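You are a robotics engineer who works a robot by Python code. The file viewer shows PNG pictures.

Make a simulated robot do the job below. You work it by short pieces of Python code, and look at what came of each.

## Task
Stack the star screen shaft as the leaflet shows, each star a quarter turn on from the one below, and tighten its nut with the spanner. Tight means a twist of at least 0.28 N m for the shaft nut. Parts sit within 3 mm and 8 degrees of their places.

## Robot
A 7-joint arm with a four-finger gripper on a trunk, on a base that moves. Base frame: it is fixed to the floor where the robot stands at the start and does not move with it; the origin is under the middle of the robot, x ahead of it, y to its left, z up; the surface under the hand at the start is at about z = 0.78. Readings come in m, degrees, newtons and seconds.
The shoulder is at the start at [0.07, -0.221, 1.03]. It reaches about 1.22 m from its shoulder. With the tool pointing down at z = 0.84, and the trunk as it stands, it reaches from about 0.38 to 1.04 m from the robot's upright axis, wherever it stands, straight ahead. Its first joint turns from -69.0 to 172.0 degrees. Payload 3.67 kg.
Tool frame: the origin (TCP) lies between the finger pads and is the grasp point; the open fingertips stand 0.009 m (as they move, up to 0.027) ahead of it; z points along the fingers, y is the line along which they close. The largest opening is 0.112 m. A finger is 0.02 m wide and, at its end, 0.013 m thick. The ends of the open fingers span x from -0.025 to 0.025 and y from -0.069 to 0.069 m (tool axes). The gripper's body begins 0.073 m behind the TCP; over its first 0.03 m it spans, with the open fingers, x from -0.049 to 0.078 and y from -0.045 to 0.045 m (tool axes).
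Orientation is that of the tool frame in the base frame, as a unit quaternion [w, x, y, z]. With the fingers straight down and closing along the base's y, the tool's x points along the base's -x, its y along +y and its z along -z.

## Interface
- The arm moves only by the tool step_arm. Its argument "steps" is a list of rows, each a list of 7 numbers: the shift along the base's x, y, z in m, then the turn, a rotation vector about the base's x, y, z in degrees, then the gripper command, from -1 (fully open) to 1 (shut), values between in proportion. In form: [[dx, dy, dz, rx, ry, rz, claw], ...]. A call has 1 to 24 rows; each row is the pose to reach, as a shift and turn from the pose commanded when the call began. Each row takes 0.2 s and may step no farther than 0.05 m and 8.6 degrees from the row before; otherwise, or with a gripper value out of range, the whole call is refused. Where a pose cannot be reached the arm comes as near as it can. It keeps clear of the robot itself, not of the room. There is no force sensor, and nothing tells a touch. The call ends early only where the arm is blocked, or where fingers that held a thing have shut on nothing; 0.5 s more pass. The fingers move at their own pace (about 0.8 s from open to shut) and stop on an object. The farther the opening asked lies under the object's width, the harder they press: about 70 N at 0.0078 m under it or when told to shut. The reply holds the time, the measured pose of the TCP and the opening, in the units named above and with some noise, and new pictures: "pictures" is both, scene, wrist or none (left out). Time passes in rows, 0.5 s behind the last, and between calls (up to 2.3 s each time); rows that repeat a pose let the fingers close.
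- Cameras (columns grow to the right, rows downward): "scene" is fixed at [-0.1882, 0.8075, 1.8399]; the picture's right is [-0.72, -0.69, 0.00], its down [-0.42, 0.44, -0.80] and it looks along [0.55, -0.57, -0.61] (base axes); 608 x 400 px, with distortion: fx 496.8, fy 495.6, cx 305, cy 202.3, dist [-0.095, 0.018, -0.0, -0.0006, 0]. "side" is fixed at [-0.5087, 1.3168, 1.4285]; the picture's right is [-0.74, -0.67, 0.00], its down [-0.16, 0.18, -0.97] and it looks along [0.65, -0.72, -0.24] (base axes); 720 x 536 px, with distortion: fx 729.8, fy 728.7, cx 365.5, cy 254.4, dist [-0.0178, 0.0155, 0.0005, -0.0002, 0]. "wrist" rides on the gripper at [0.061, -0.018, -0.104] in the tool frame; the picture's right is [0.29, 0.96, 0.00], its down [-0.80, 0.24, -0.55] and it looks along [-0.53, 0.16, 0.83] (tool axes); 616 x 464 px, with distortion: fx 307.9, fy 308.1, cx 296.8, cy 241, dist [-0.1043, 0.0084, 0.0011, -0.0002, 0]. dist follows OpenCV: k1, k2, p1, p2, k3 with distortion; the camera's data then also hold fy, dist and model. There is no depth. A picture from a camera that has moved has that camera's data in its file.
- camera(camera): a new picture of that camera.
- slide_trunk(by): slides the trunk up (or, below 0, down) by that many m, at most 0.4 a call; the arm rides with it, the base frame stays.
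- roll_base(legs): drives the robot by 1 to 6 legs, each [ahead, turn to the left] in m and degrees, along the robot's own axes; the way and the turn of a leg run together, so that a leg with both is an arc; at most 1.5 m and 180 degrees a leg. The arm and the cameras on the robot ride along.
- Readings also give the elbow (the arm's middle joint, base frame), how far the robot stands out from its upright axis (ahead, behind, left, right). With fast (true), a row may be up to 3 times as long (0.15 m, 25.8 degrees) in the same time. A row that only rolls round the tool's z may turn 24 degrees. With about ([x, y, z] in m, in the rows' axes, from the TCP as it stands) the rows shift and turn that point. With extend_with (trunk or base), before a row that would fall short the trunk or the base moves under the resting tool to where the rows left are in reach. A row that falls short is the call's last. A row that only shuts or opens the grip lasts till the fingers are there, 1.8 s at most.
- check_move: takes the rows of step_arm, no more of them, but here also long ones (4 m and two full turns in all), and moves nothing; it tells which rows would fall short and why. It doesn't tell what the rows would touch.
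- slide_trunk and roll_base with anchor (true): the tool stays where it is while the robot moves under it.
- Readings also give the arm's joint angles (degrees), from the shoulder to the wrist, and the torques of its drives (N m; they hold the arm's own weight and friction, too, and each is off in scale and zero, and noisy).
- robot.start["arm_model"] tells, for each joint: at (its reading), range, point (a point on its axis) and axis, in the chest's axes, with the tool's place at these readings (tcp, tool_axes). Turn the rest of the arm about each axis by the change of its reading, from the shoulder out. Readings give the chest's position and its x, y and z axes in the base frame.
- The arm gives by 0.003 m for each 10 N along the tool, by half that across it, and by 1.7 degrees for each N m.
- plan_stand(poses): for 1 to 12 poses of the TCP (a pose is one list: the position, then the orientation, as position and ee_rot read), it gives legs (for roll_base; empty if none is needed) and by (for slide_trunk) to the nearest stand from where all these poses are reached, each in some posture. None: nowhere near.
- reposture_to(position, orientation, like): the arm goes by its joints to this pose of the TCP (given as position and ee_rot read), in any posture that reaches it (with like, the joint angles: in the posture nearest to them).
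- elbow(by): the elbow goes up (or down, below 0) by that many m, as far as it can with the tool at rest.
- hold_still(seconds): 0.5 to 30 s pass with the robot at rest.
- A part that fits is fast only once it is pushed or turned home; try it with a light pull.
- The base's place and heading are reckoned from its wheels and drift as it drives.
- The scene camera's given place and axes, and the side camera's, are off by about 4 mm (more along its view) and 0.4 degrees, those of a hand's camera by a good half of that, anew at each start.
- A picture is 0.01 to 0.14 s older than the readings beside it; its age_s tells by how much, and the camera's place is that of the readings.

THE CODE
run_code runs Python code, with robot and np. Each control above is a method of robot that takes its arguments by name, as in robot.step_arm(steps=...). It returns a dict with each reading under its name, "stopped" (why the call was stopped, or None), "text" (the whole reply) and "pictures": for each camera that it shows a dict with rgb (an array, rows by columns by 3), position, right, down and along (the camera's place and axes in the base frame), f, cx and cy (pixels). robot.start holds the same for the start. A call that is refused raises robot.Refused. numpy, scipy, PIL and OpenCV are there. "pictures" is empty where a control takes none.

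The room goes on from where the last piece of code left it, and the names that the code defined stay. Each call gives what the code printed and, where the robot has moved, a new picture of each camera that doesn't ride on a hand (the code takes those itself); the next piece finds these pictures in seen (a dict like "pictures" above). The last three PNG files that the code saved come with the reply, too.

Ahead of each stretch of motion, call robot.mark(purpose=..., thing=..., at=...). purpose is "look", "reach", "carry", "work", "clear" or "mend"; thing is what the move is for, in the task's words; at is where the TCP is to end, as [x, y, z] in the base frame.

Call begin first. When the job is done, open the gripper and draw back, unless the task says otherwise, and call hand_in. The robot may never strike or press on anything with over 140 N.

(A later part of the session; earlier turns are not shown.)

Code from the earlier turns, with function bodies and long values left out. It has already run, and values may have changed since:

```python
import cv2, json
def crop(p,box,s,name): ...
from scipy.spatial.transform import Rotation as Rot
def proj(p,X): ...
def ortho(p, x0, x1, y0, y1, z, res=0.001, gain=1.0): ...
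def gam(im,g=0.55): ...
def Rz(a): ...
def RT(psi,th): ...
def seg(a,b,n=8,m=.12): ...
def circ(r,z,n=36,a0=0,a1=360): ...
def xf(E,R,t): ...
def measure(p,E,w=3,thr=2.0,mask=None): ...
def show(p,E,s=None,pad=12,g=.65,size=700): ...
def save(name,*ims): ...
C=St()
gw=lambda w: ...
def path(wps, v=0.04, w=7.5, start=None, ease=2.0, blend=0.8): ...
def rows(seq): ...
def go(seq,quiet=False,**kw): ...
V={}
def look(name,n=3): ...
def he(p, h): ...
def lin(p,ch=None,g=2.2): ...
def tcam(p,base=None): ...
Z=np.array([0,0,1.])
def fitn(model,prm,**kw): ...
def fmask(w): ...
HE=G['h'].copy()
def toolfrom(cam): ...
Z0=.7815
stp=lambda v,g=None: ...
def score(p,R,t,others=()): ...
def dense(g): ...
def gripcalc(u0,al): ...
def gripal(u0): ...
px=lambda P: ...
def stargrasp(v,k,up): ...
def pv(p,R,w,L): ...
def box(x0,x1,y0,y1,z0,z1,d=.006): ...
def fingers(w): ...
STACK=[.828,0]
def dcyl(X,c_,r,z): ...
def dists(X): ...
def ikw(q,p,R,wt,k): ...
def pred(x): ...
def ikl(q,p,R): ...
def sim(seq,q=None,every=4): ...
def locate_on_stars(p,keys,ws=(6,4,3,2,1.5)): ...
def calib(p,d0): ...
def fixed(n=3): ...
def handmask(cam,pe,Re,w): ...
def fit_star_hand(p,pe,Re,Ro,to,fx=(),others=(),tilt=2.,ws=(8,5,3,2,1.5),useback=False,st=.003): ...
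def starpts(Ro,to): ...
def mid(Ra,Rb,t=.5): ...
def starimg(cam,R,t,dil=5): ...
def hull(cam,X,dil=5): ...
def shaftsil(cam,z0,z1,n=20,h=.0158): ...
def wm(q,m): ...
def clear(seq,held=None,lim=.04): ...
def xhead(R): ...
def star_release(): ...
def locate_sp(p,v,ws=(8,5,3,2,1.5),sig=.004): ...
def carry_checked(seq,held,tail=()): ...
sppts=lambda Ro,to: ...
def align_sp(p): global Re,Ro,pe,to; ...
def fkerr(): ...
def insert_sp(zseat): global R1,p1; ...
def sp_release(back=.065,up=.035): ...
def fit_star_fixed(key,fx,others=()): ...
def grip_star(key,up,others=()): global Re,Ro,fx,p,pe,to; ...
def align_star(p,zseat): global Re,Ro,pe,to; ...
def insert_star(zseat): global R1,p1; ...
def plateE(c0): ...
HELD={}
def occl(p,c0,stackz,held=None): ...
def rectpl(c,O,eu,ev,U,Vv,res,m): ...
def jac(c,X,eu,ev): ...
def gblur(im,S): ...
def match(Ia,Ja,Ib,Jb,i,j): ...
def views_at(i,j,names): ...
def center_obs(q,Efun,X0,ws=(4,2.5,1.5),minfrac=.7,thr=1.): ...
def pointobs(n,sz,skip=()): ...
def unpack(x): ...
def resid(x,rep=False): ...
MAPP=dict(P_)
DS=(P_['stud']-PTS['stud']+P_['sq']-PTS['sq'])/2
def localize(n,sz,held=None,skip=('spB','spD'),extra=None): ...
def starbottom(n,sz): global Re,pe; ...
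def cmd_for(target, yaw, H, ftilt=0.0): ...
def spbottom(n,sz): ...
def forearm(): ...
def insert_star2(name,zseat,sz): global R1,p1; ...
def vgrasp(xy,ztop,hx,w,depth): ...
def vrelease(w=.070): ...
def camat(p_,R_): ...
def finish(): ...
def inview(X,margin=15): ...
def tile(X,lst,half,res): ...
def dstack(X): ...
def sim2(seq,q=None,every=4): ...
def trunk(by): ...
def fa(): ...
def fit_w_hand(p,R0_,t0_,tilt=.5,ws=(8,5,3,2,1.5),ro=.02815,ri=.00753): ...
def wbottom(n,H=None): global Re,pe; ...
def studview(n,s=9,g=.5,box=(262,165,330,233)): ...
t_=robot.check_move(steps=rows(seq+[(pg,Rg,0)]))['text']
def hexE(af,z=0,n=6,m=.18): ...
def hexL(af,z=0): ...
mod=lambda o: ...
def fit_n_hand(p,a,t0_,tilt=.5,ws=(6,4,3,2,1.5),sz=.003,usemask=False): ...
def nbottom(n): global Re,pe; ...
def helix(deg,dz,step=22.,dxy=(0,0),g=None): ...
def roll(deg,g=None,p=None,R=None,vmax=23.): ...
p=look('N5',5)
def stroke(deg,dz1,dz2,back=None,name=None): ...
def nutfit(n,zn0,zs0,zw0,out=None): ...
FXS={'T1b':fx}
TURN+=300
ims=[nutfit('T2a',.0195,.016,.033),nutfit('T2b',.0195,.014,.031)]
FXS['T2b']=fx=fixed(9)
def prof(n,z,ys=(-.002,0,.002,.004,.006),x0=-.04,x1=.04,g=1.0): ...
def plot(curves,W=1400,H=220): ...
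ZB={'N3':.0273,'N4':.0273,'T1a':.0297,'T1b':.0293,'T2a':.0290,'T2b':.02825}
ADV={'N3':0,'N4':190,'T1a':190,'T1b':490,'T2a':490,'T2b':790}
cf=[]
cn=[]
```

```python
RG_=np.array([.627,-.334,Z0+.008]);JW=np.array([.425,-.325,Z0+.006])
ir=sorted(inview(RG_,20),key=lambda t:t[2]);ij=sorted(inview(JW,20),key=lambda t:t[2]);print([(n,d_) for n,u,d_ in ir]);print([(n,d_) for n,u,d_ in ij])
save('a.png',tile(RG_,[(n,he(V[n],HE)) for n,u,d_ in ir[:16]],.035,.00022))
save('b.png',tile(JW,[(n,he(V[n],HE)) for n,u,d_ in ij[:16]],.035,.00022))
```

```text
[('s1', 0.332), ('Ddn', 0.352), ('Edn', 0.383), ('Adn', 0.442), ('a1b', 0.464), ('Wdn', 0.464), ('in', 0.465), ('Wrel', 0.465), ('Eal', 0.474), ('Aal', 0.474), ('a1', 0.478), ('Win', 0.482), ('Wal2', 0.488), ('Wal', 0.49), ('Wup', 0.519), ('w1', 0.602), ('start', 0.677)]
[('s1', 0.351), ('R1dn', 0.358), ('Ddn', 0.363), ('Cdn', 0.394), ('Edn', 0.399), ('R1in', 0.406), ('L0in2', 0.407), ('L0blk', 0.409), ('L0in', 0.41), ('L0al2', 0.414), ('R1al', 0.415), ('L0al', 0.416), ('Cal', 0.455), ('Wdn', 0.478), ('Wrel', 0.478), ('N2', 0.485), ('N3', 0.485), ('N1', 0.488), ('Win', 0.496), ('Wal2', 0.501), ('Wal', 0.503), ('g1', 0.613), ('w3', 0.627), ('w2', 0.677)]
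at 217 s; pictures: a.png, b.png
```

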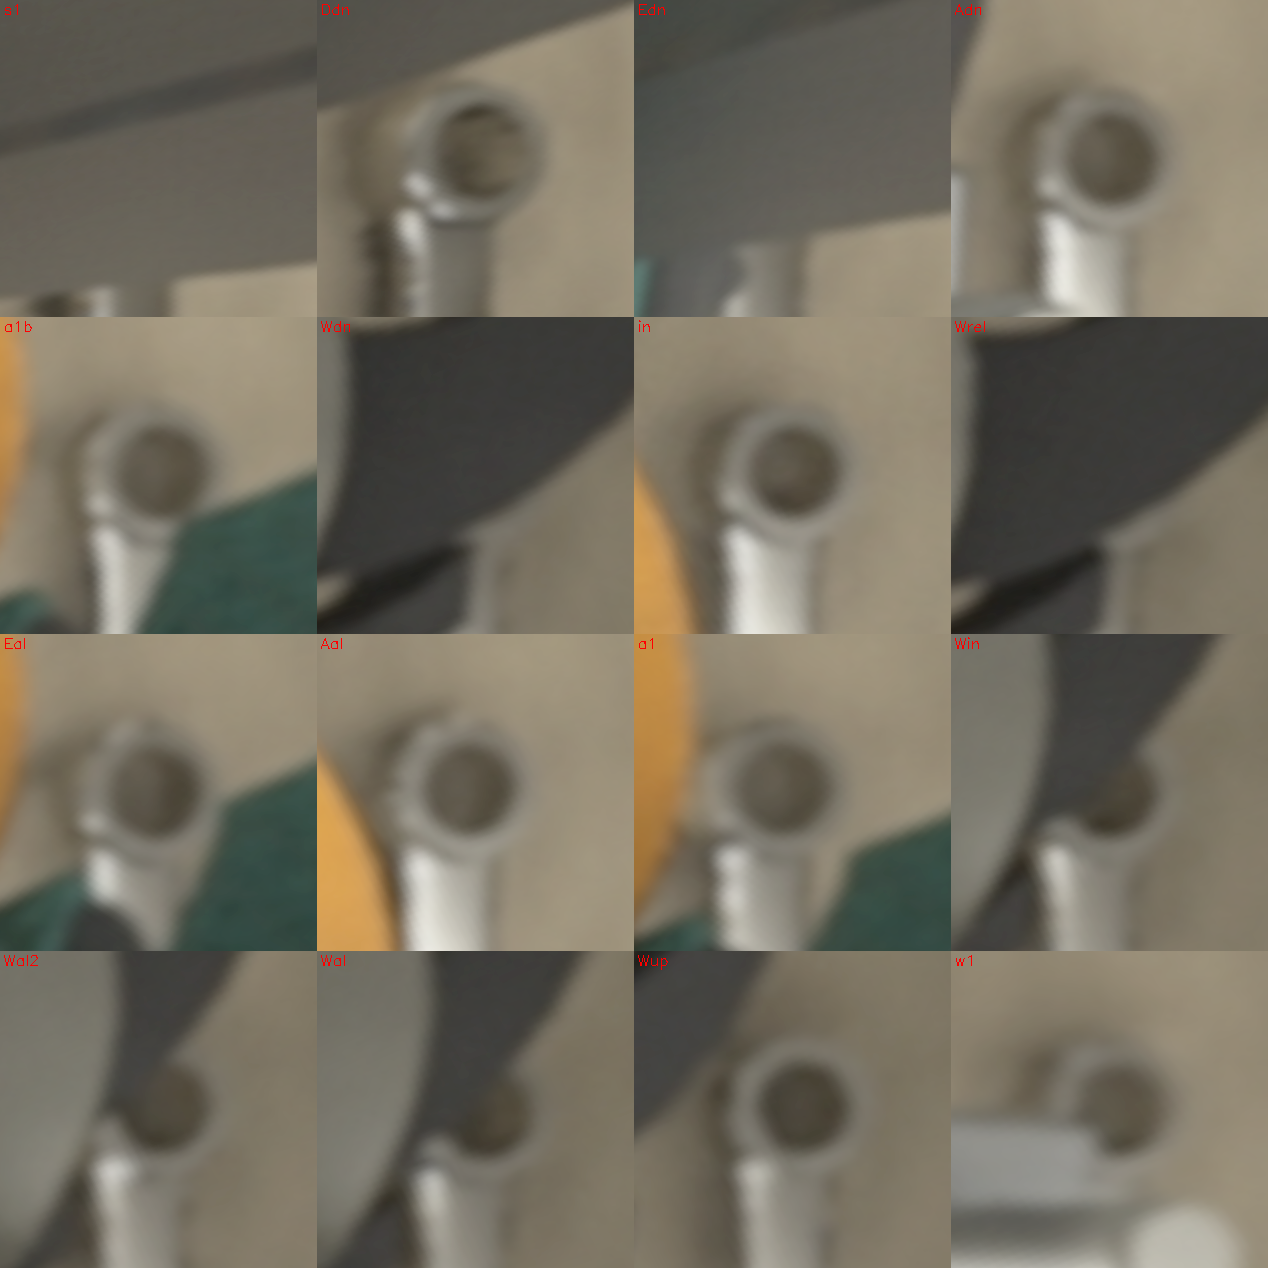

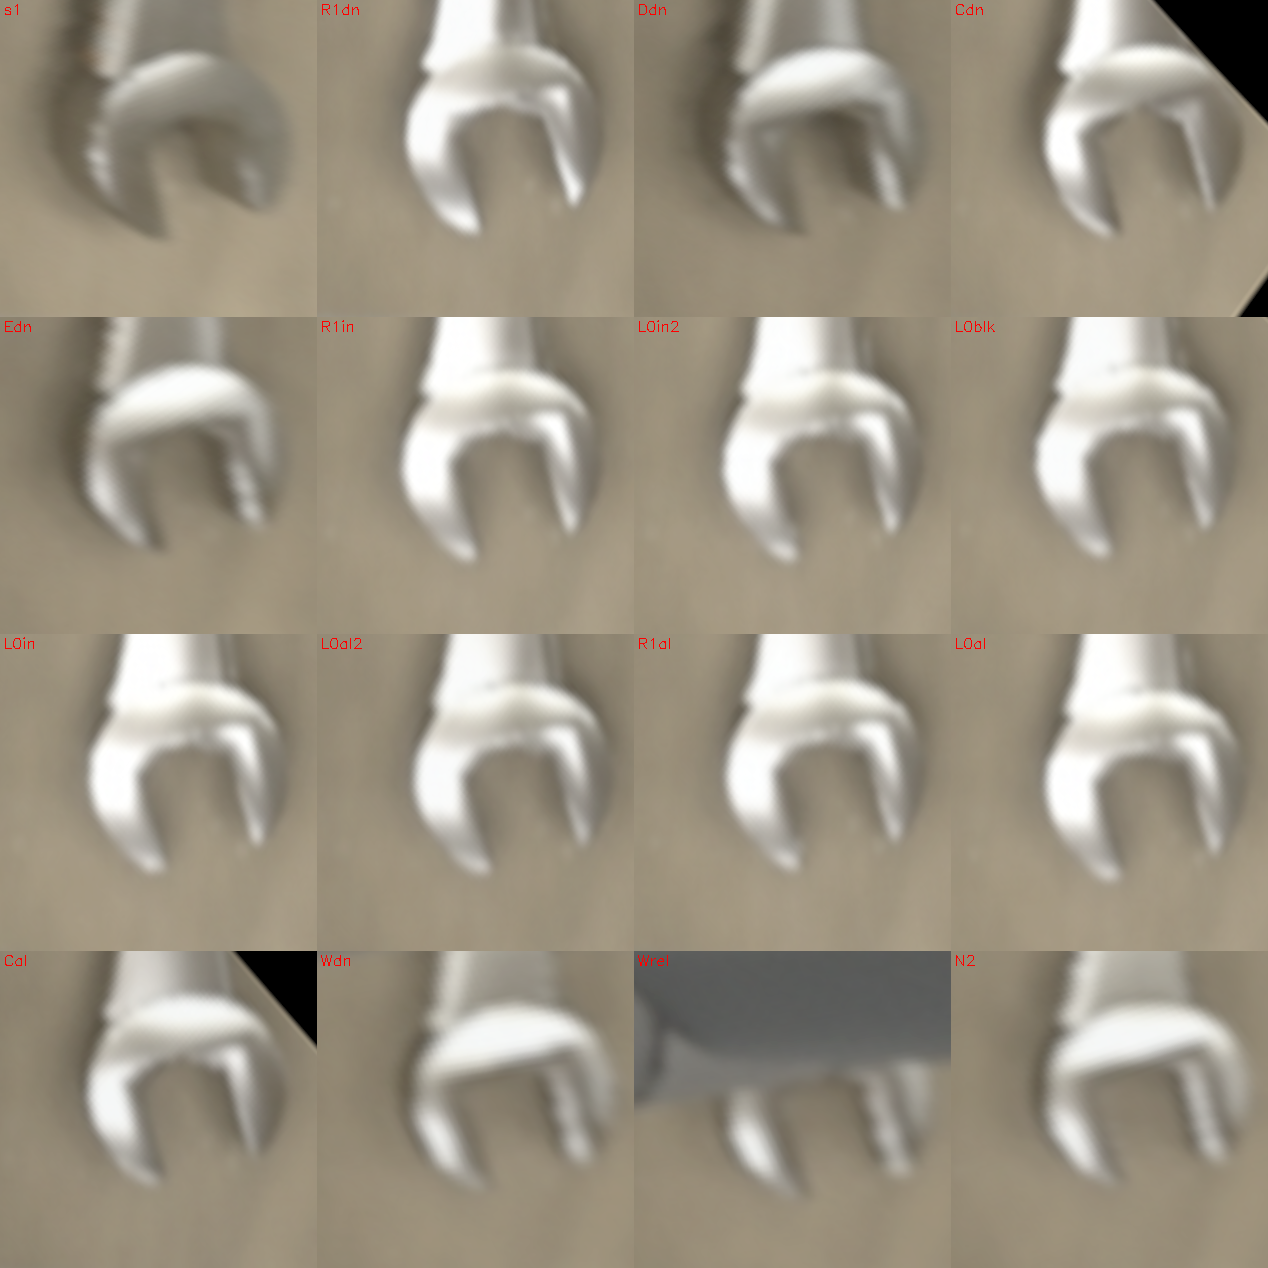

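```python
robot.mark(purpose='work',thing='shaft nut',at=[float(a) for a in C.p-.0011*Z])
stroke(260,.0003,-.0014,back=300,name='T3');TURN+=260
ims=[nutfit('T3a',.0195,.0145,.031),nutfit('T3b',.0195,.013,.030)]
save('a.png',*ims);save('b.png',studview('T3a')[:,:612],studview('T3b')[:,:612])
FXS['T3b']=fx=fixed(9);crop(fx[1],(395,205,445,255),14,'c.png')
```

```text
t 221.9 p [ 0.5923 -0.1121  1.0627] err mm [-1.2  2.4  0.4] deg [-0.19  0.18 -0.01] w 0.016
  q [103.7, 45.8, 84.2, 123.1, 100.4, 88.5, -143.5] tau [31.6, -4.73, 17.1, -4.92, -0.92, -1.15, 0.13] elb [0.4492, -0.5703, 1.2934] chest [-0.0002, 0.0002, 1.2054]
leaf 56 0.067 [] [] e [ 0.5  0.4 -0.1  4.4 -0.3 -0.7] sd mm [0.17 0.2  0.22]
bottom [ -1.27  -0.98 -11.29] tilt [-0.32 -0.23] hx -139.92 tool-cmd [0.2  1.18 0.43] fkerr [-0.6   3.87  1.85]
t 224.9 p [ 0.5929 -0.1118  1.0626] err mm [-0.6  2.7  1.7] deg [-0.03  0.25 -0.13] w 0.016
  q [117.5, 43.3, 67.8, 123.1, 105.6, 77.6, 114.3] tau [31.95, -6.92, 16.66, -6.79, -0.27, -1.8, -0.04] elb [0.4337, -0.5532, 1.381] chest [-0.0005, -0.0007, 1.2051]
leaf 1 0.014 [] [] e [-1.1  1.6  0.7 -1.5 -0.4 -1.1] sd mm [0.38 0.47 0.95]
bottom [ -1.48   1.6  -10.46] tilt [-0.42 -0.14] hx -40.31 tool-cmd [-0.11  3.57  2.66] fkerr [-0.56  3.16  0.6 ]
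  pts ['16/16:0.12', '10/10:0.10', '24/24:0.10', '17/90:0.08']
T3a {'e': [-0.0, -0.29], 'zn': 20.2, 'zb': 29.89, 'zs': 14.6, 'rs': 4.77, 'w': [0.2, 0.15], 'zw': 31.44} w world [-0.25 -0.01] gap 1.55 stud-nutbottom 15.29 stud-washer 16.84
  pts ['15/16:0.16', '10/10:0.11', '22/24:0.06', '16/90:0.09']
T3b {'e': [0.0, -0.31], 'zn': 19.82, 'zb': 29.37, 'zs': 13.29, 'rs': 5.01, 'w': [0.66, -1.22], 'zw': 29.15} w world [1.29 0.51] gap -0.22 stud-nutbottom 16.08 stud-washer 15.86
at 225 s; pictures: scene, side, a.png, b.png, c.png
```

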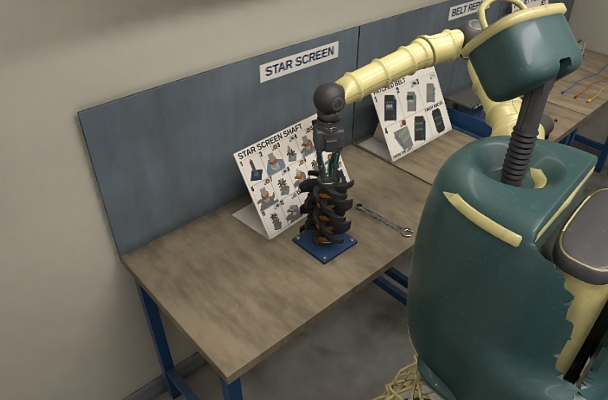

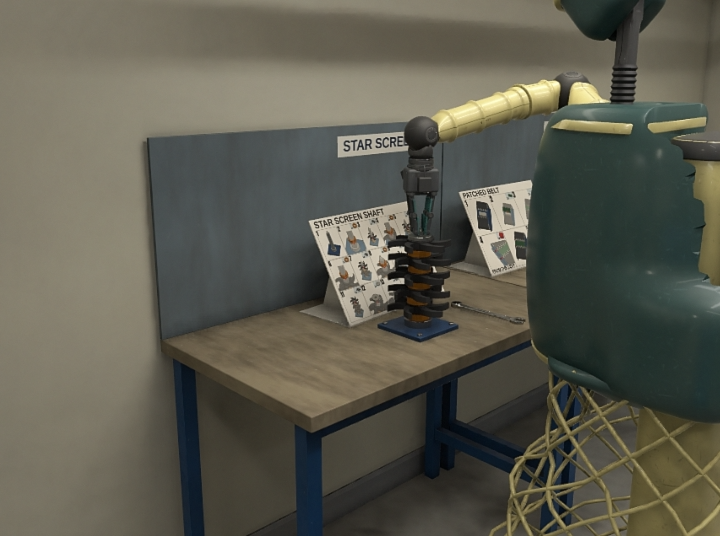

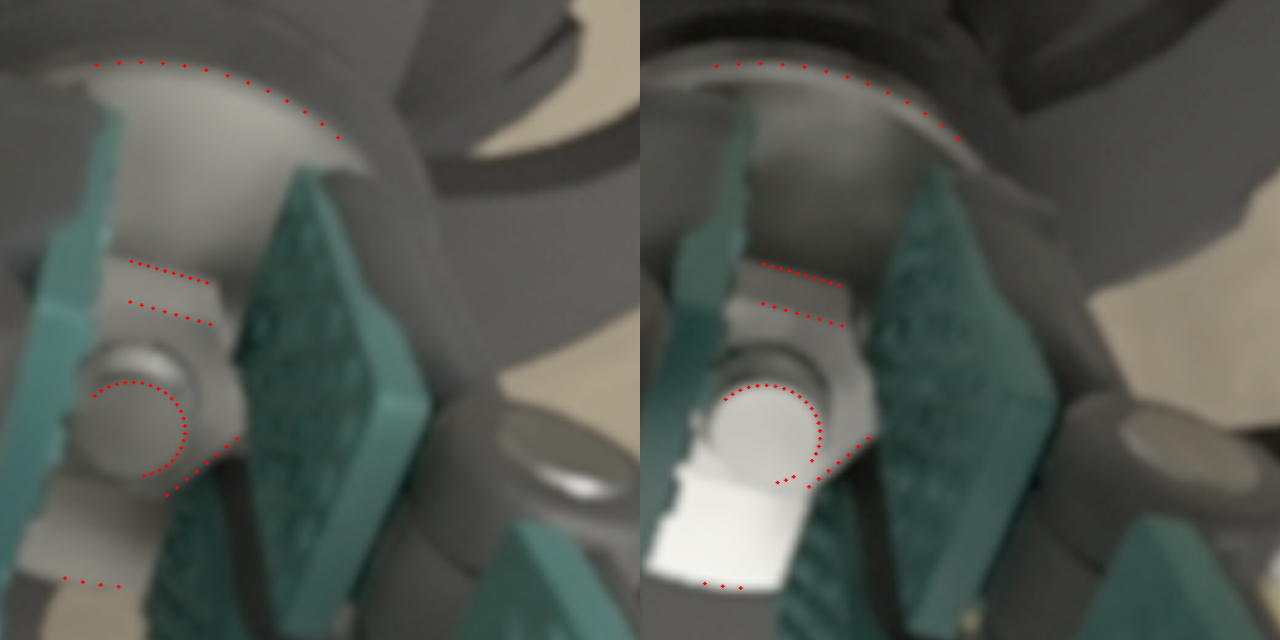

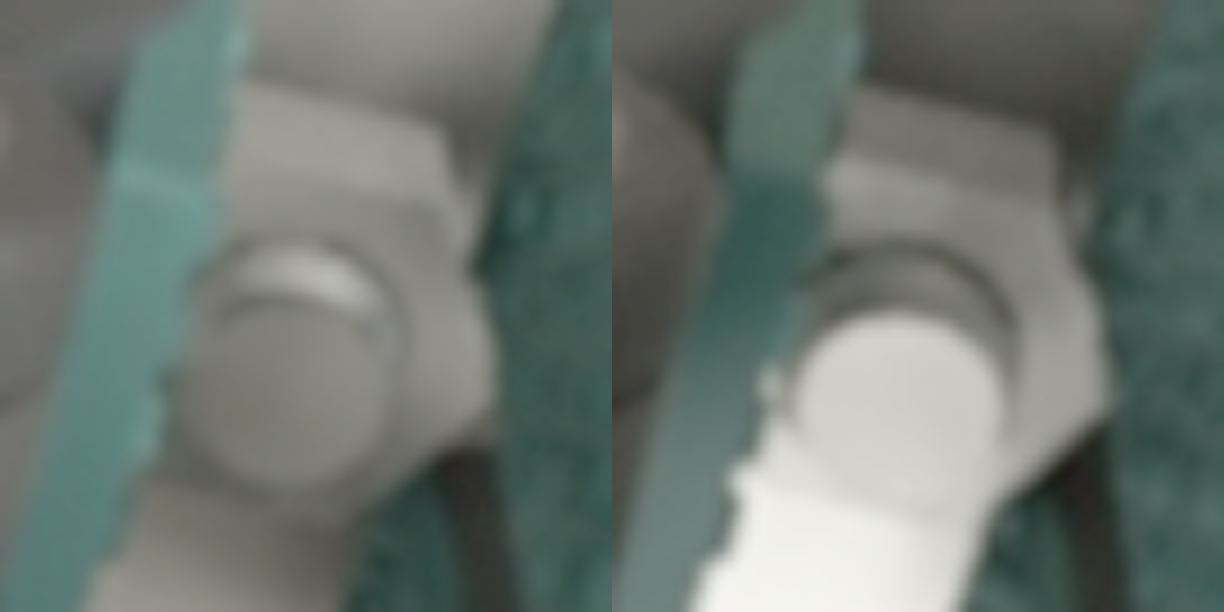

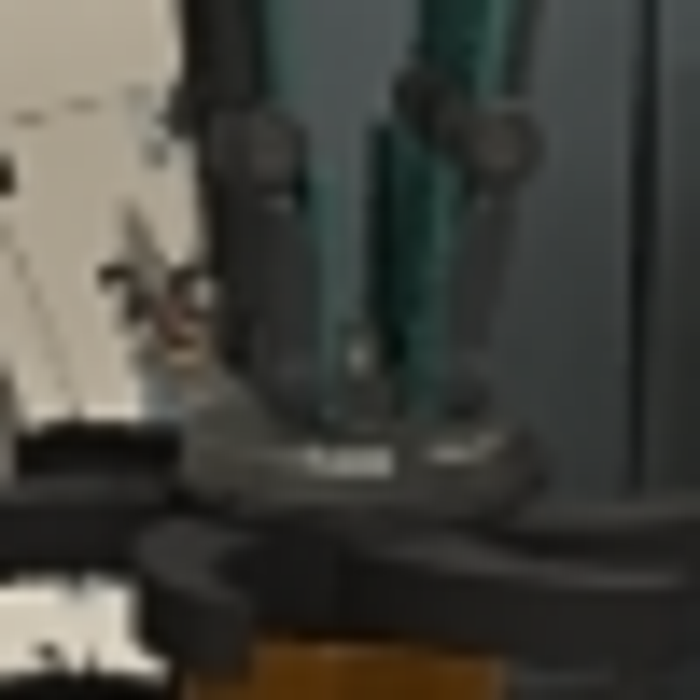

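```python
NUTA=-40.2  # heading of a flat's normal
ims=[]
for n,sz in (('R1dn',.937),('L0al',.86),('Wal',1.021),('Edn',.9),('Ddn',.86),('Aal',.978),('Wup',1.021)):
    try: c_=localize(n,sz,HELD.get(n))
    except Exception as e: c_=he(V[n],HE)
    im=np.ascontiguousarray(np.rot90(gam(ortho(c_,.395,.655,-.36,-.30,Z0+.005,.0002),.7),-1))
    for x in np.arange(.40,.655,.01): cv2.line(im,(int((x-.395)/.0002),0),(int((x-.395)/.0002),12 if round(x*100)%5 else 25),(255,0,0))
    for y in np.arange(-.36,-.299,.01): cv2.line(im,(0,int((-.30-y)/.0002)),(15,int((-.30-y)/.0002)),(255,0,0))
    cv2.putText(im,n,(20,45),0,.6,(255,0,0));ims.append(im[:299,:1299])
save('a.png',np.vstack(ims[:4]));save('b.png',np.vstack(ims[4:]))
crop(gam(fx[1]['rgb'],.8),(445,290,530,335),14,'c.png')
```

```text
leaf 31 0.047 ['bolt0'] [-3.   6.1] e [ 0.1 -0.8 -0.3  1.5 -0.6  2.4] sd mm [0.19 0.18 0.19]
leaf 43 0.035 ['bolt0'] [0.1 0.5] e [-1.1 -1.   0.1 -0.8  0.1 -0.7] sd mm [0.15 0.16 0.13]
leaf 52 0.059 ['bolt2'] [-0.6 -0.2] e [ 0.8 -0.7  1.   1.4  1.1  2.3] sd mm [0.13 0.1  0.15]
leaf 38 0.061 [] [] e [ 0.2 -0.7 -0.5 -1.1  0.9  0.4] sd mm [0.21 0.19 0.19]
leaf 29 0.039 [] [] e [ 0.3  0.5 -1.4 -0.7 -1.3  0.3] sd mm [0.26 0.26 0.21]
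leaf 109 0.043 [] [] e [ 0.8  0.1 -1.1  1.2 -0.5  1. ] sd mm [0.08 0.06 0.12]
leaf 70 0.059 ['bolt2'] [-0.2 -0.2] e [-0.6 -1.6 -1.4  1.1  2.   0.8] sd mm [0.13 0.08 0.12]
at 225 s; pictures: a.png, b.png, c.png
```

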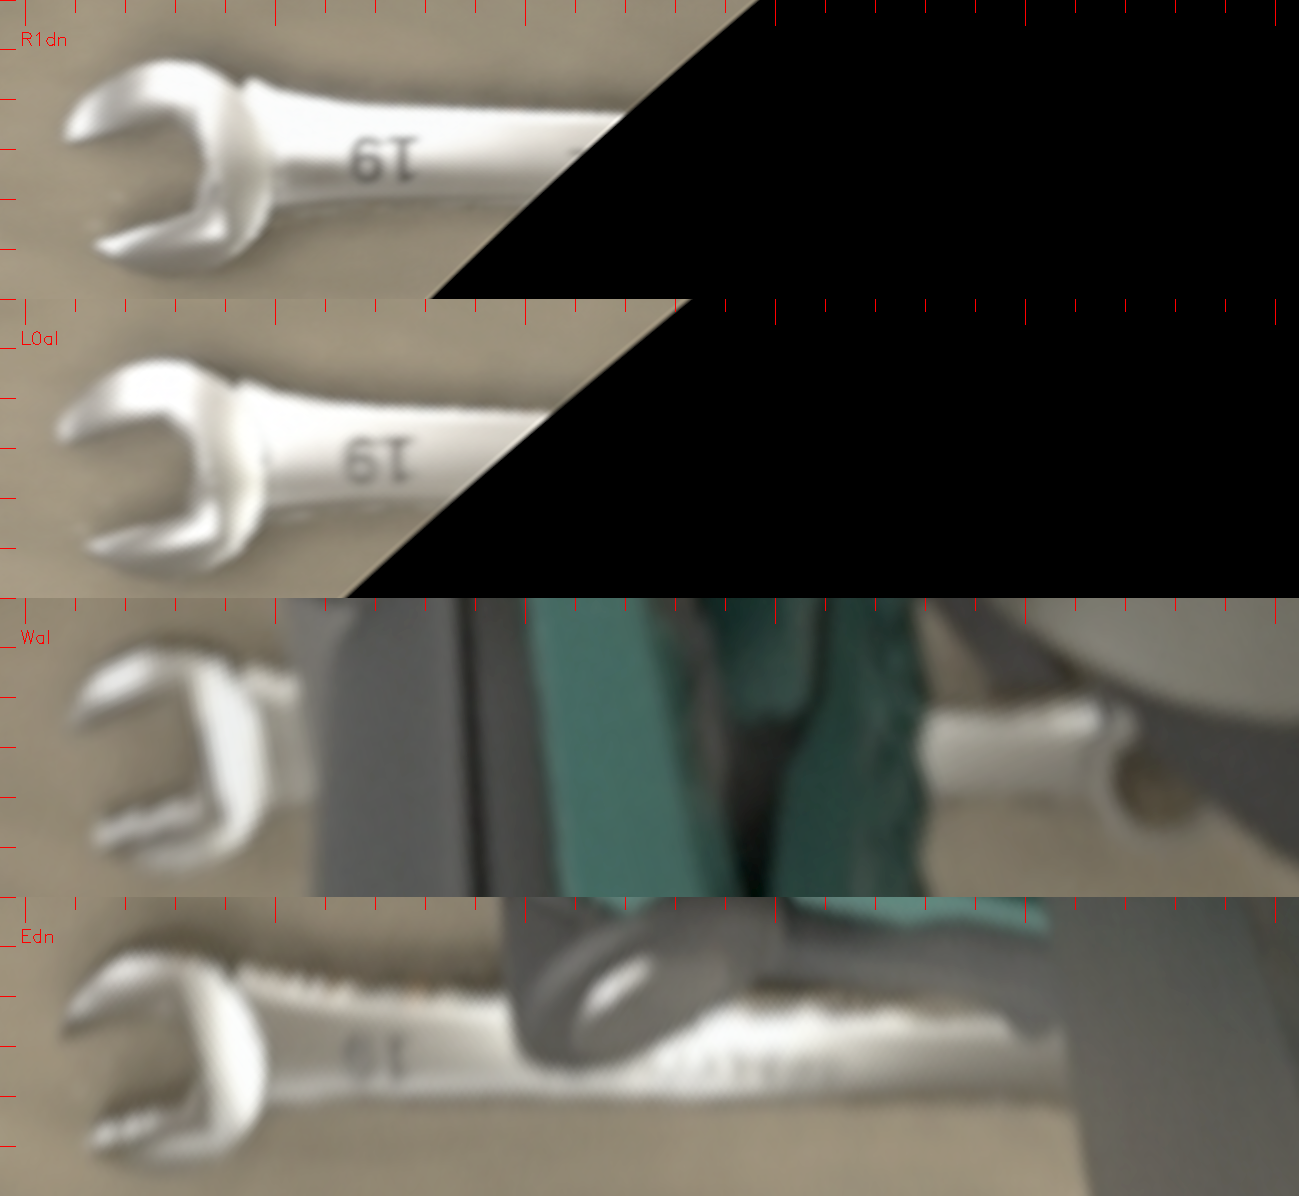

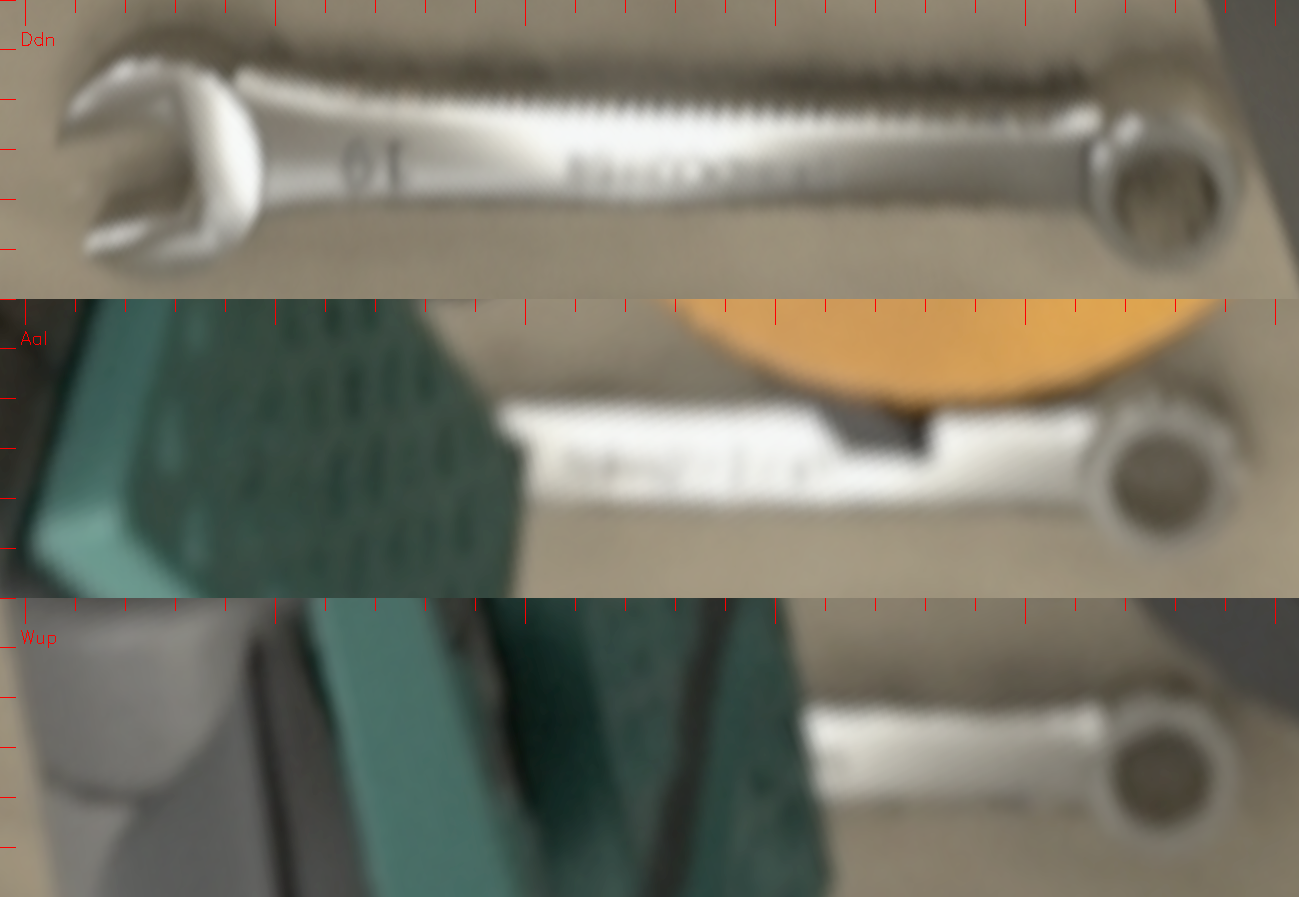

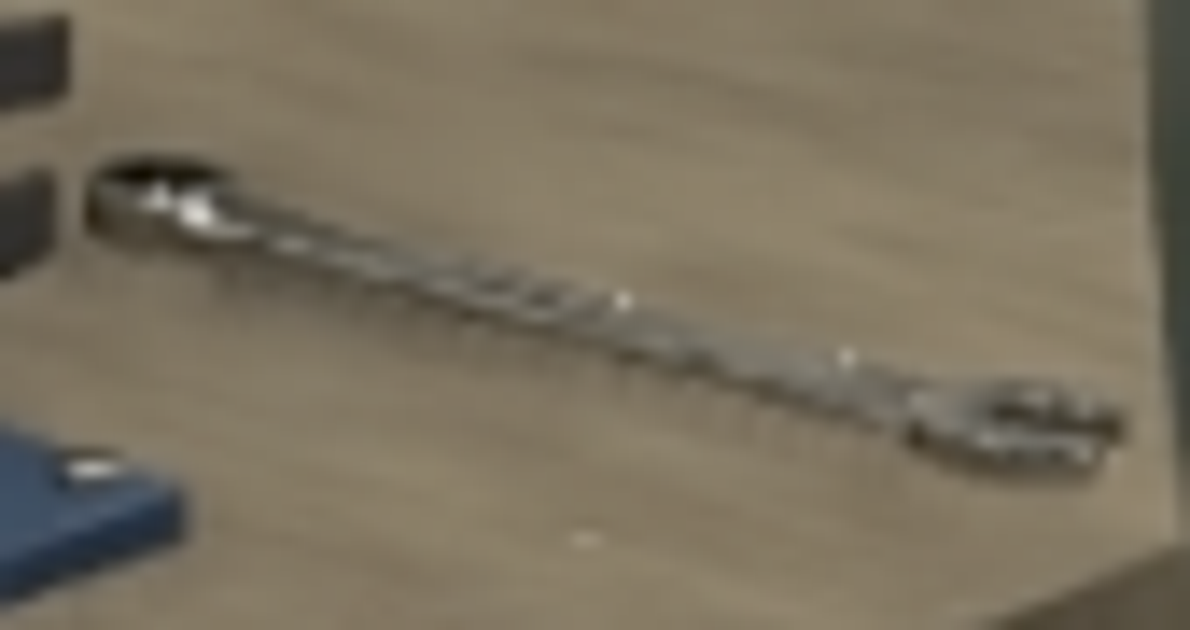

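```python
STACK[:]=[1.024,1]
pg,Rg=vgrasp([.486,-.3306],.7804+.001,179.1,.018,0);pre=pg+.035*Z-[.001,.001,0]
s=[(C.p.copy(),C.R,gw(.032))]
seq=s+path([(C.p+.03*Z,RT(-30,0),None,.02),(C.p+[-.01,-.03,.045],RT(0,0),None),([.53,-.27,1.08],RT(70,0),gw(.034)),([.495,-.32,.96],RT(135,0),gw(.036)),(pre+.02*Z,Rg,gw(.036)),(pre,Rg,gw(.036),.02)],start=s[-1],w=8.3)
sim2(seq+[(pg,Rg,0)]);clear(seq);t_=robot.check_move(steps=rows((seq+[(pg,Rg,0)])[::-1][::2][::-1]))['text'];print(t_);assert t_.startswith('every')
robot.mark(purpose='clear',thing='shaft nut',at=[float(a) for a in C.p+.04*Z])
go(seq[:1])
robot.mark(purpose='reach',thing='spanner',at=[float(a) for a in pg])
go(seq[1:])
p=look('Kpre',5);save('a.png',cv2.resize(gam(p['rgb'],.8),None,fx=2,fy=2,interpolation=cv2.INTER_CUBIC));print(fkerr()*1e3)
```

```text
3 [ 0.592 -0.12   1.093] [119.  45.  70. 123. 107.  80.  98.] elb [ 0.42 -0.56  1.38] sw 74 d_stack 0.236
7 [ 0.578 -0.158  1.103] [118.  51.  73. 125. 107.  84.  64.] elb [ 0.39 -0.6   1.36] sw 78 d_stack 0.273
11 [ 0.553 -0.216  1.091] [116.  59.  74. 130. 105.  87.  28.] elb [ 0.34 -0.65  1.33] sw 82 d_stack 0.282
15 [ 0.529 -0.271  1.074] [115.  67.  74. 133. 102.  89.  -8.] elb [ 0.29 -0.69  1.3 ] sw 85 d_stack 0.292
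19 [ 0.511 -0.297  1.016] [110.  72.  72. 135.  95.  86. -42.] elb [ 0.26 -0.7   1.26] sw 85 d_stack 0.250
23 [ 0.495 -0.32   0.955] [106.  76.  68. 137.  88.  83. -77.] elb [ 0.23 -0.72  1.24] sw 84 d_stack 0.217
27 [ 0.487 -0.329  0.884] [ 101.   76.   63.  136.   80.   77. -109.] elb [ 0.23 -0.72  1.22] sw 80 d_stack 0.182
31 [ 0.486 -0.331  0.808] [  95.   74.   59.  133.   72.   70. -117.] elb [ 0.25 -0.71  1.2 ] sw 76 d_stack 0.162
31 {('fing', 'shaft'): (0.0084, 2), ('fing', 'stack'): (0.0139, 0), ('fing', 'table'): (0.0347, 30)}
would fall short: row 13, 14, 15, 16 (row 13: joint 5, 7 at its end (1 is at the shoulder); short by 0.004 m and 36.0 degrees; another posture of the arm reaches the last pose; with extend_with the robot looks for a place from which the rows are in reach)
Traceback (most recent call last):
  File "code135", line 5, in <module>
    sim2(seq+[(pg,Rg,0)]);clear(seq);t_=robot.check_move(steps=rows((seq+[(pg,Rg,0)])[::-1][::2][::-1]))['text'];print(t_);assert t_.startswith('every')
                                                                                                                                  ~~~~~~~~~~~~~^^^^^^^^^
AssertionError
at 225 s; pictures: scene, side
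```

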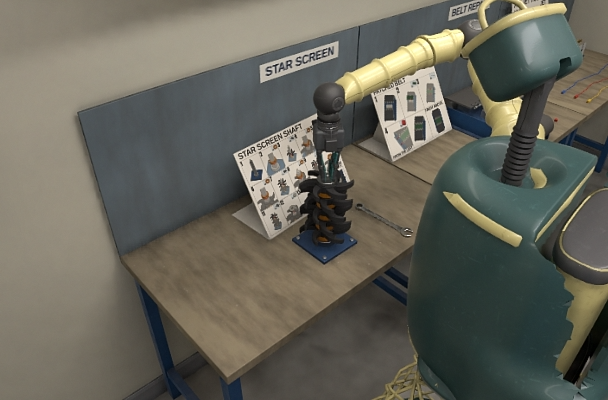

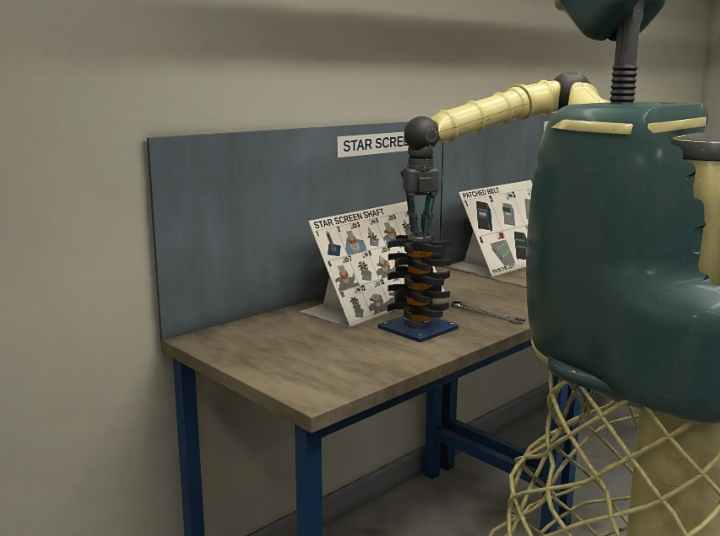

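```python
def urows(seq):
    R_=np.array(rows(seq));prev=np.zeros(3)
    for r_ in R_:
        v_=r_[3:6].copy();n_=np.linalg.norm(v_)
        if n_>1e-6: r_[3:6]=min([v_+k*360*v_/n_ for k in (-1,0,1)],key=lambda c:np.linalg.norm(c-prev))
        prev=r_[3:6]
    return R_.tolist()
def chk2(seq):
    k=int(np.ceil(len(seq)/24));t_=robot.check_move(steps=urows(seq[::-1][::k][::-1]))['text'];print(t_);assert t_.startswith('every')
chk2(seq+[(pg,Rg,0)])
robot.mark(purpose='clear',thing='shaft nut',at=[float(a) for a in C.p+.04*Z])
go(seq[:8])
robot.mark(purpose='reach',thing='spanner',at=[float(a) for a in pg])
p=look('Nup',5);FXS['Nup']=fixed(9)
go(seq[8:])
p=look('Kpre',5);save('a.png',cv2.resize(gam(p['rgb'],.8),None,fx=2,fy=2,interpolation=cv2.INTER_CUBIC));print(fkerr()*1e3)
FXS['Kpre']=fx=fixed(9);crop(gam(fx[1]['rgb'],.7),(400,218,440,250),20,'c.png')
```

```text
every row is in reach
t 227.3 p [ 0.5785 -0.1554  1.1018] err mm [ 0.8  2.8 -1.3] deg [ 0.22  0.13 -0.19] w 0.0328
  q [117.8, 50.1, 72.9, 125.1, 107.2, 83.8, 64.0] tau [27.75, -7.47, 14.3, -5.63, 0.16, -0.2, 0.09] elb [0.3937, -0.5969, 1.3655] chest [-0.0001, -0.0005, 1.2062]
t 232.5 p [ 0.4848 -0.3278  0.8424] err mm [-0.2  3.8 -0.7] deg [-0.46 -0.11 -0.02] w 0.0352
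  q [97.3, 74.7, 61.4, 135.2, 75.6, 73.9, -117.0] tau [20.54, -3.62, 12.29, 3.02, 0.22, -0.32, 0.25] elb [0.2392, -0.7166, 1.2079] chest [-0.0007, -0.0007, 1.204]
[-1.38321937  3.23018908 -0.66817968]
at 233 s; pictures: scene, side, a.png, c.png
```

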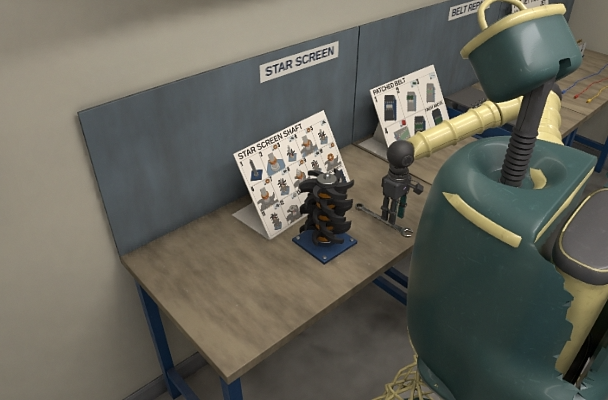

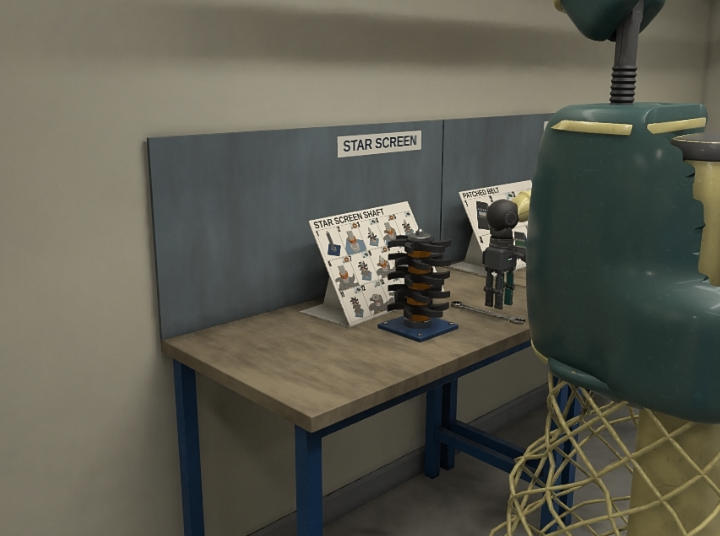

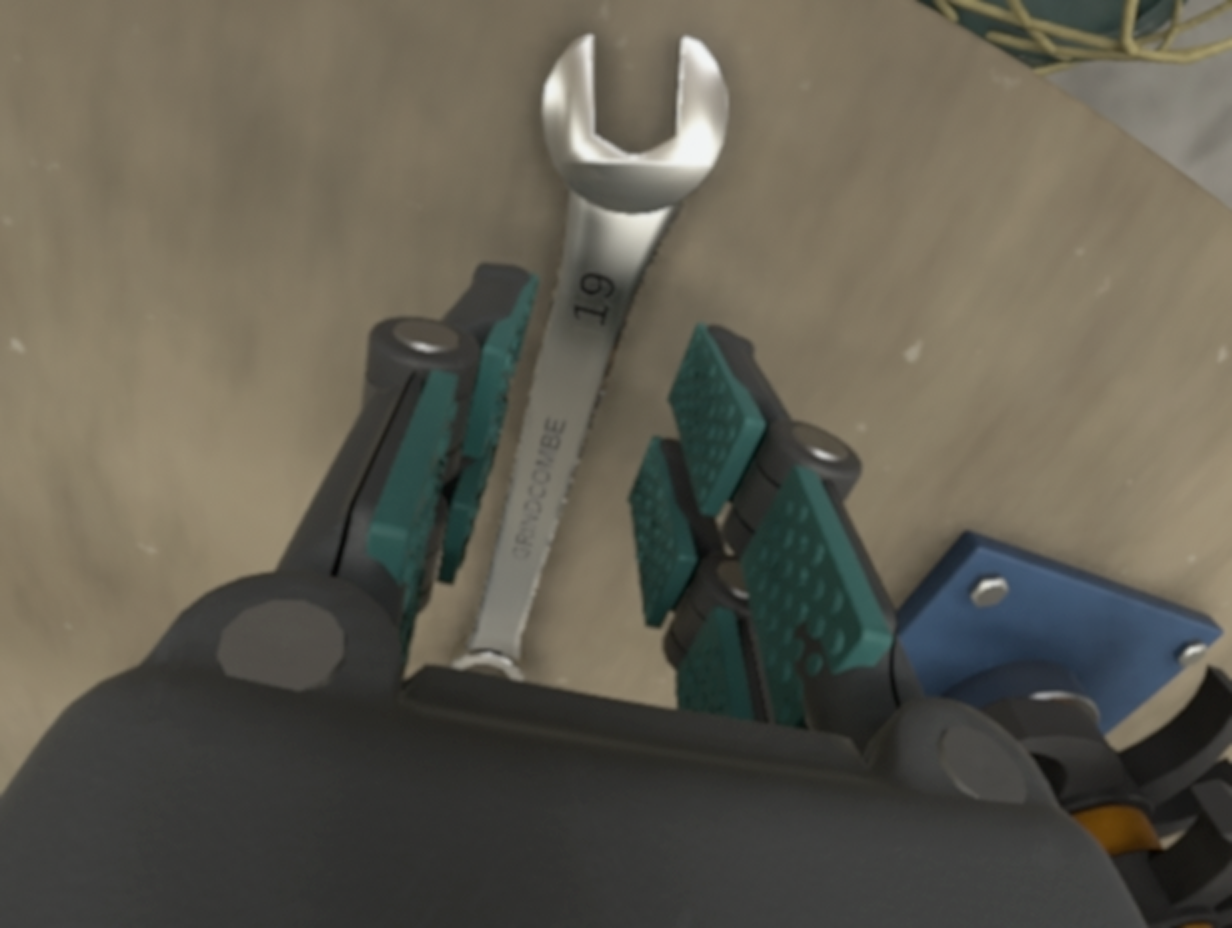

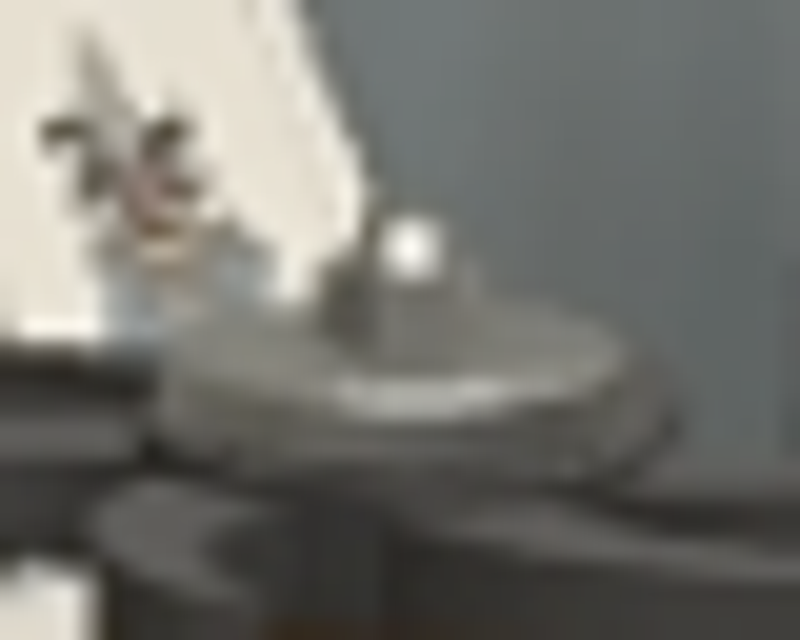

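```python
cam=he(p,HE);print('cam-cmd',(toolfrom(cam)[0]-C.p)*1e3)
po=pointobs('Kpre',1.021);print({k:(u.round(2),(proj(cam,MAPP[k]-DS)-u).round(2)) for k,u in po.items()},DS,{k:MAPP[k]-DS for k in po})
def grid(im,x0,y1,res):
    im=np.ascontiguousarray(np.rot90(im,-1))
    for x in np.arange(np.ceil(x0*100)/100,x0+im.shape[1]*res,.01): cv2.line(im,(int((x-x0)/res),0),(int((x-x0)/res),12 if round(x*100)%5 else 25),(255,0,0))
    for y in np.arange(np.floor(y1*100+1e-6)/100,y1-im.shape[0]*res,-.01): cv2.line(im,(0,int((y1-y)/res)),(15,int((y1-y)/res)),(255,0,0))
    return im
ims=[grid(gam(ortho(c_,.395,.655,-.36,-.30,z,.0002),.9),.395,-.30,.0002)[:299,:1299] for c_,z in ((cam,.789),(localize('R1dn',.937,HELD['R1dn']),.789),(localize('Ddn',.86),.789),(localize('Edn',.9),.789))]
save('a.png',np.vstack(ims))
crop(p,(262,8,374,120),8,'b.png')
```

```text
cam-cmd [2.14620169 3.70769717 0.68300284]
{'bolt1': (array([494.55, 296.06]), array([-0.87, -3.83]))} [-0.00014413  0.00137214  0.00095711] {'bolt1': array([ 0.52923409, -0.16922624,  0.79508586])}
leaf 31 0.047 ['bolt0'] [-3.   6.1] e [ 0.1 -0.8 -0.3  1.5 -0.6  2.4] sd mm [0.19 0.18 0.19]
leaf 29 0.039 [] [] e [ 0.3  0.5 -1.4 -0.7 -1.3  0.3] sd mm [0.26 0.26 0.21]
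leaf 38 0.061 [] [] e [ 0.2 -0.7 -0.5 -1.1  0.9  0.4] sd mm [0.21 0.19 0.19]
at 233 s; pictures: a.png, b.png
```

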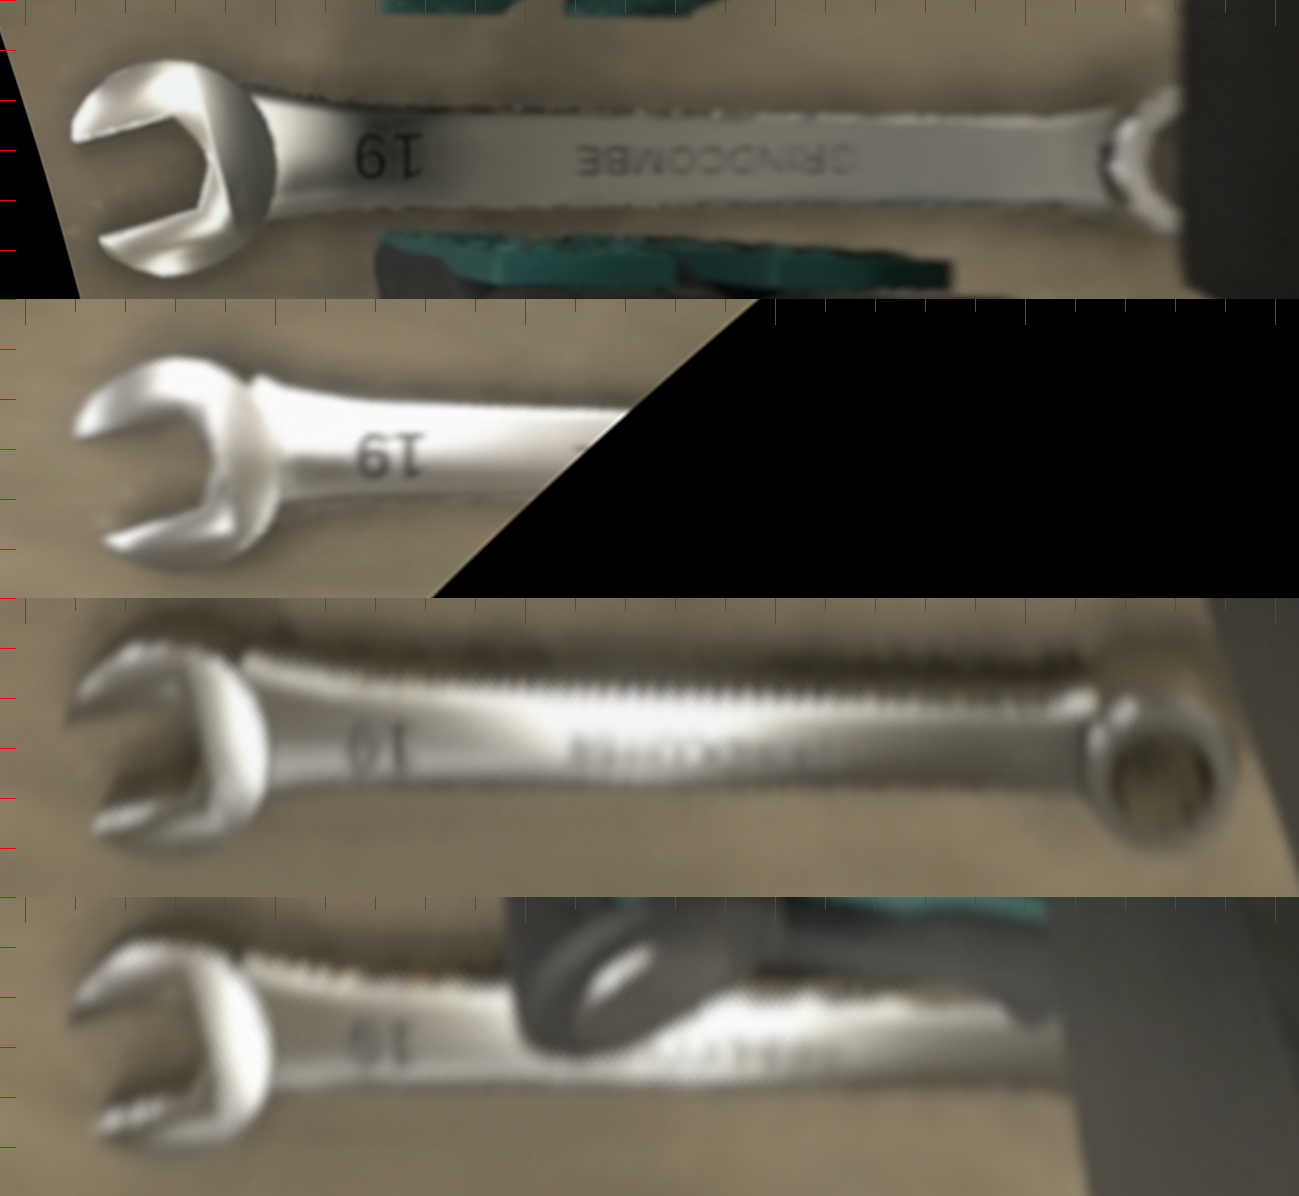

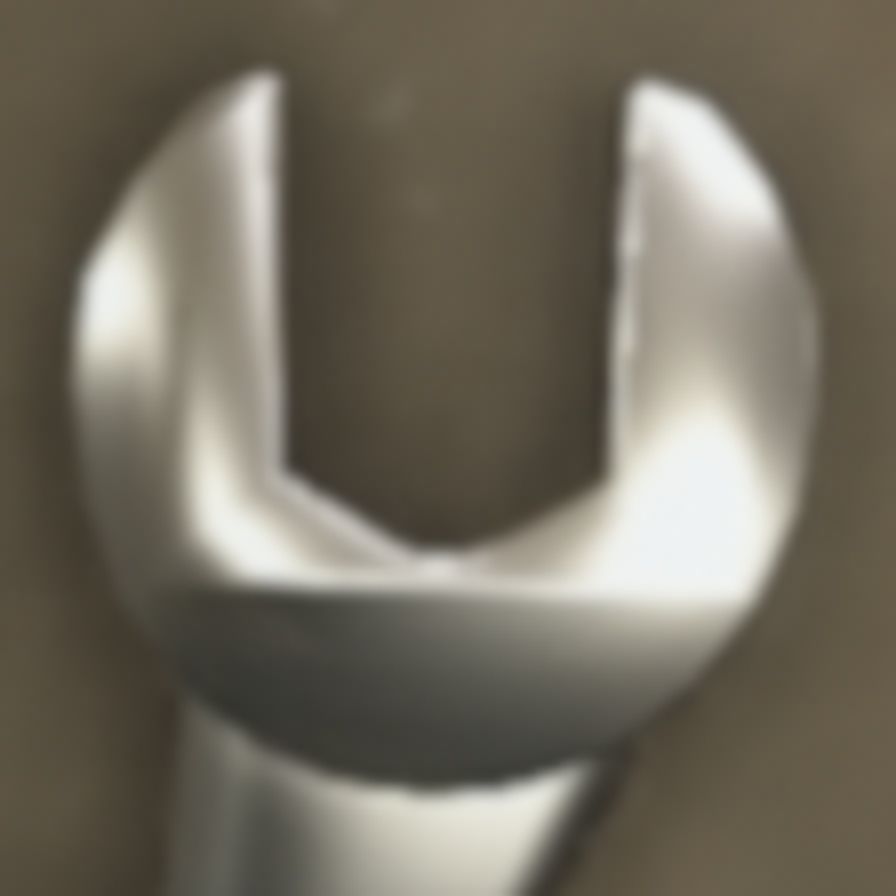

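```python
off=toolfrom(cam)[0]-C.p;print(Rot.from_matrix(toolfrom(cam)[1]@C.R.T).as_rotvec(degrees=True))
Rg=RT(179.7,0);pq=np.array([.493-off[0],-.3315-off[1],.8086]);print(pq)
go(path([(pq+.014*Z,Rg,gw(.034),.015),(pq,Rg,gw(.032),.01)])+[(pq,Rg,1.)]);print(fkerr()*1e3)
KP,KR=pq.copy(),Rg.copy()
p=look('Kg',5);save('a.png',cv2.resize(gam(p['rgb'],.8),None,fx=2,fy=2,interpolation=cv2.INTER_CUBIC))
FXS['Kg']=fx=fixed(5);crop(gam(fx[1]['rgb'],.8),(445,280,530,335),14,'c.png')
```

```text
[-0.30943789 -0.14980267 -0.17067512]
[ 0.4908538 -0.3352077  0.8086   ]
t 234.2 p [ 0.4908 -0.3329  0.8076] err mm [-0.1  2.3 -1. ] deg [-0.23  0.23 -0.16] w 0.0227
  q [95.1, 73.4, 59.3, 132.8, 72.8, 70.5, -117.5] tau [20.72, -4.59, 11.89, 3.18, 0.05, -0.15, 0.07] elb [0.2504, -0.7118, 1.2047] chest [-0.0005, -0.0006, 1.204]
[-0.48998355  2.59301205 -0.34127303]
at 234 s; pictures: scene, side, a.png, c.png
```

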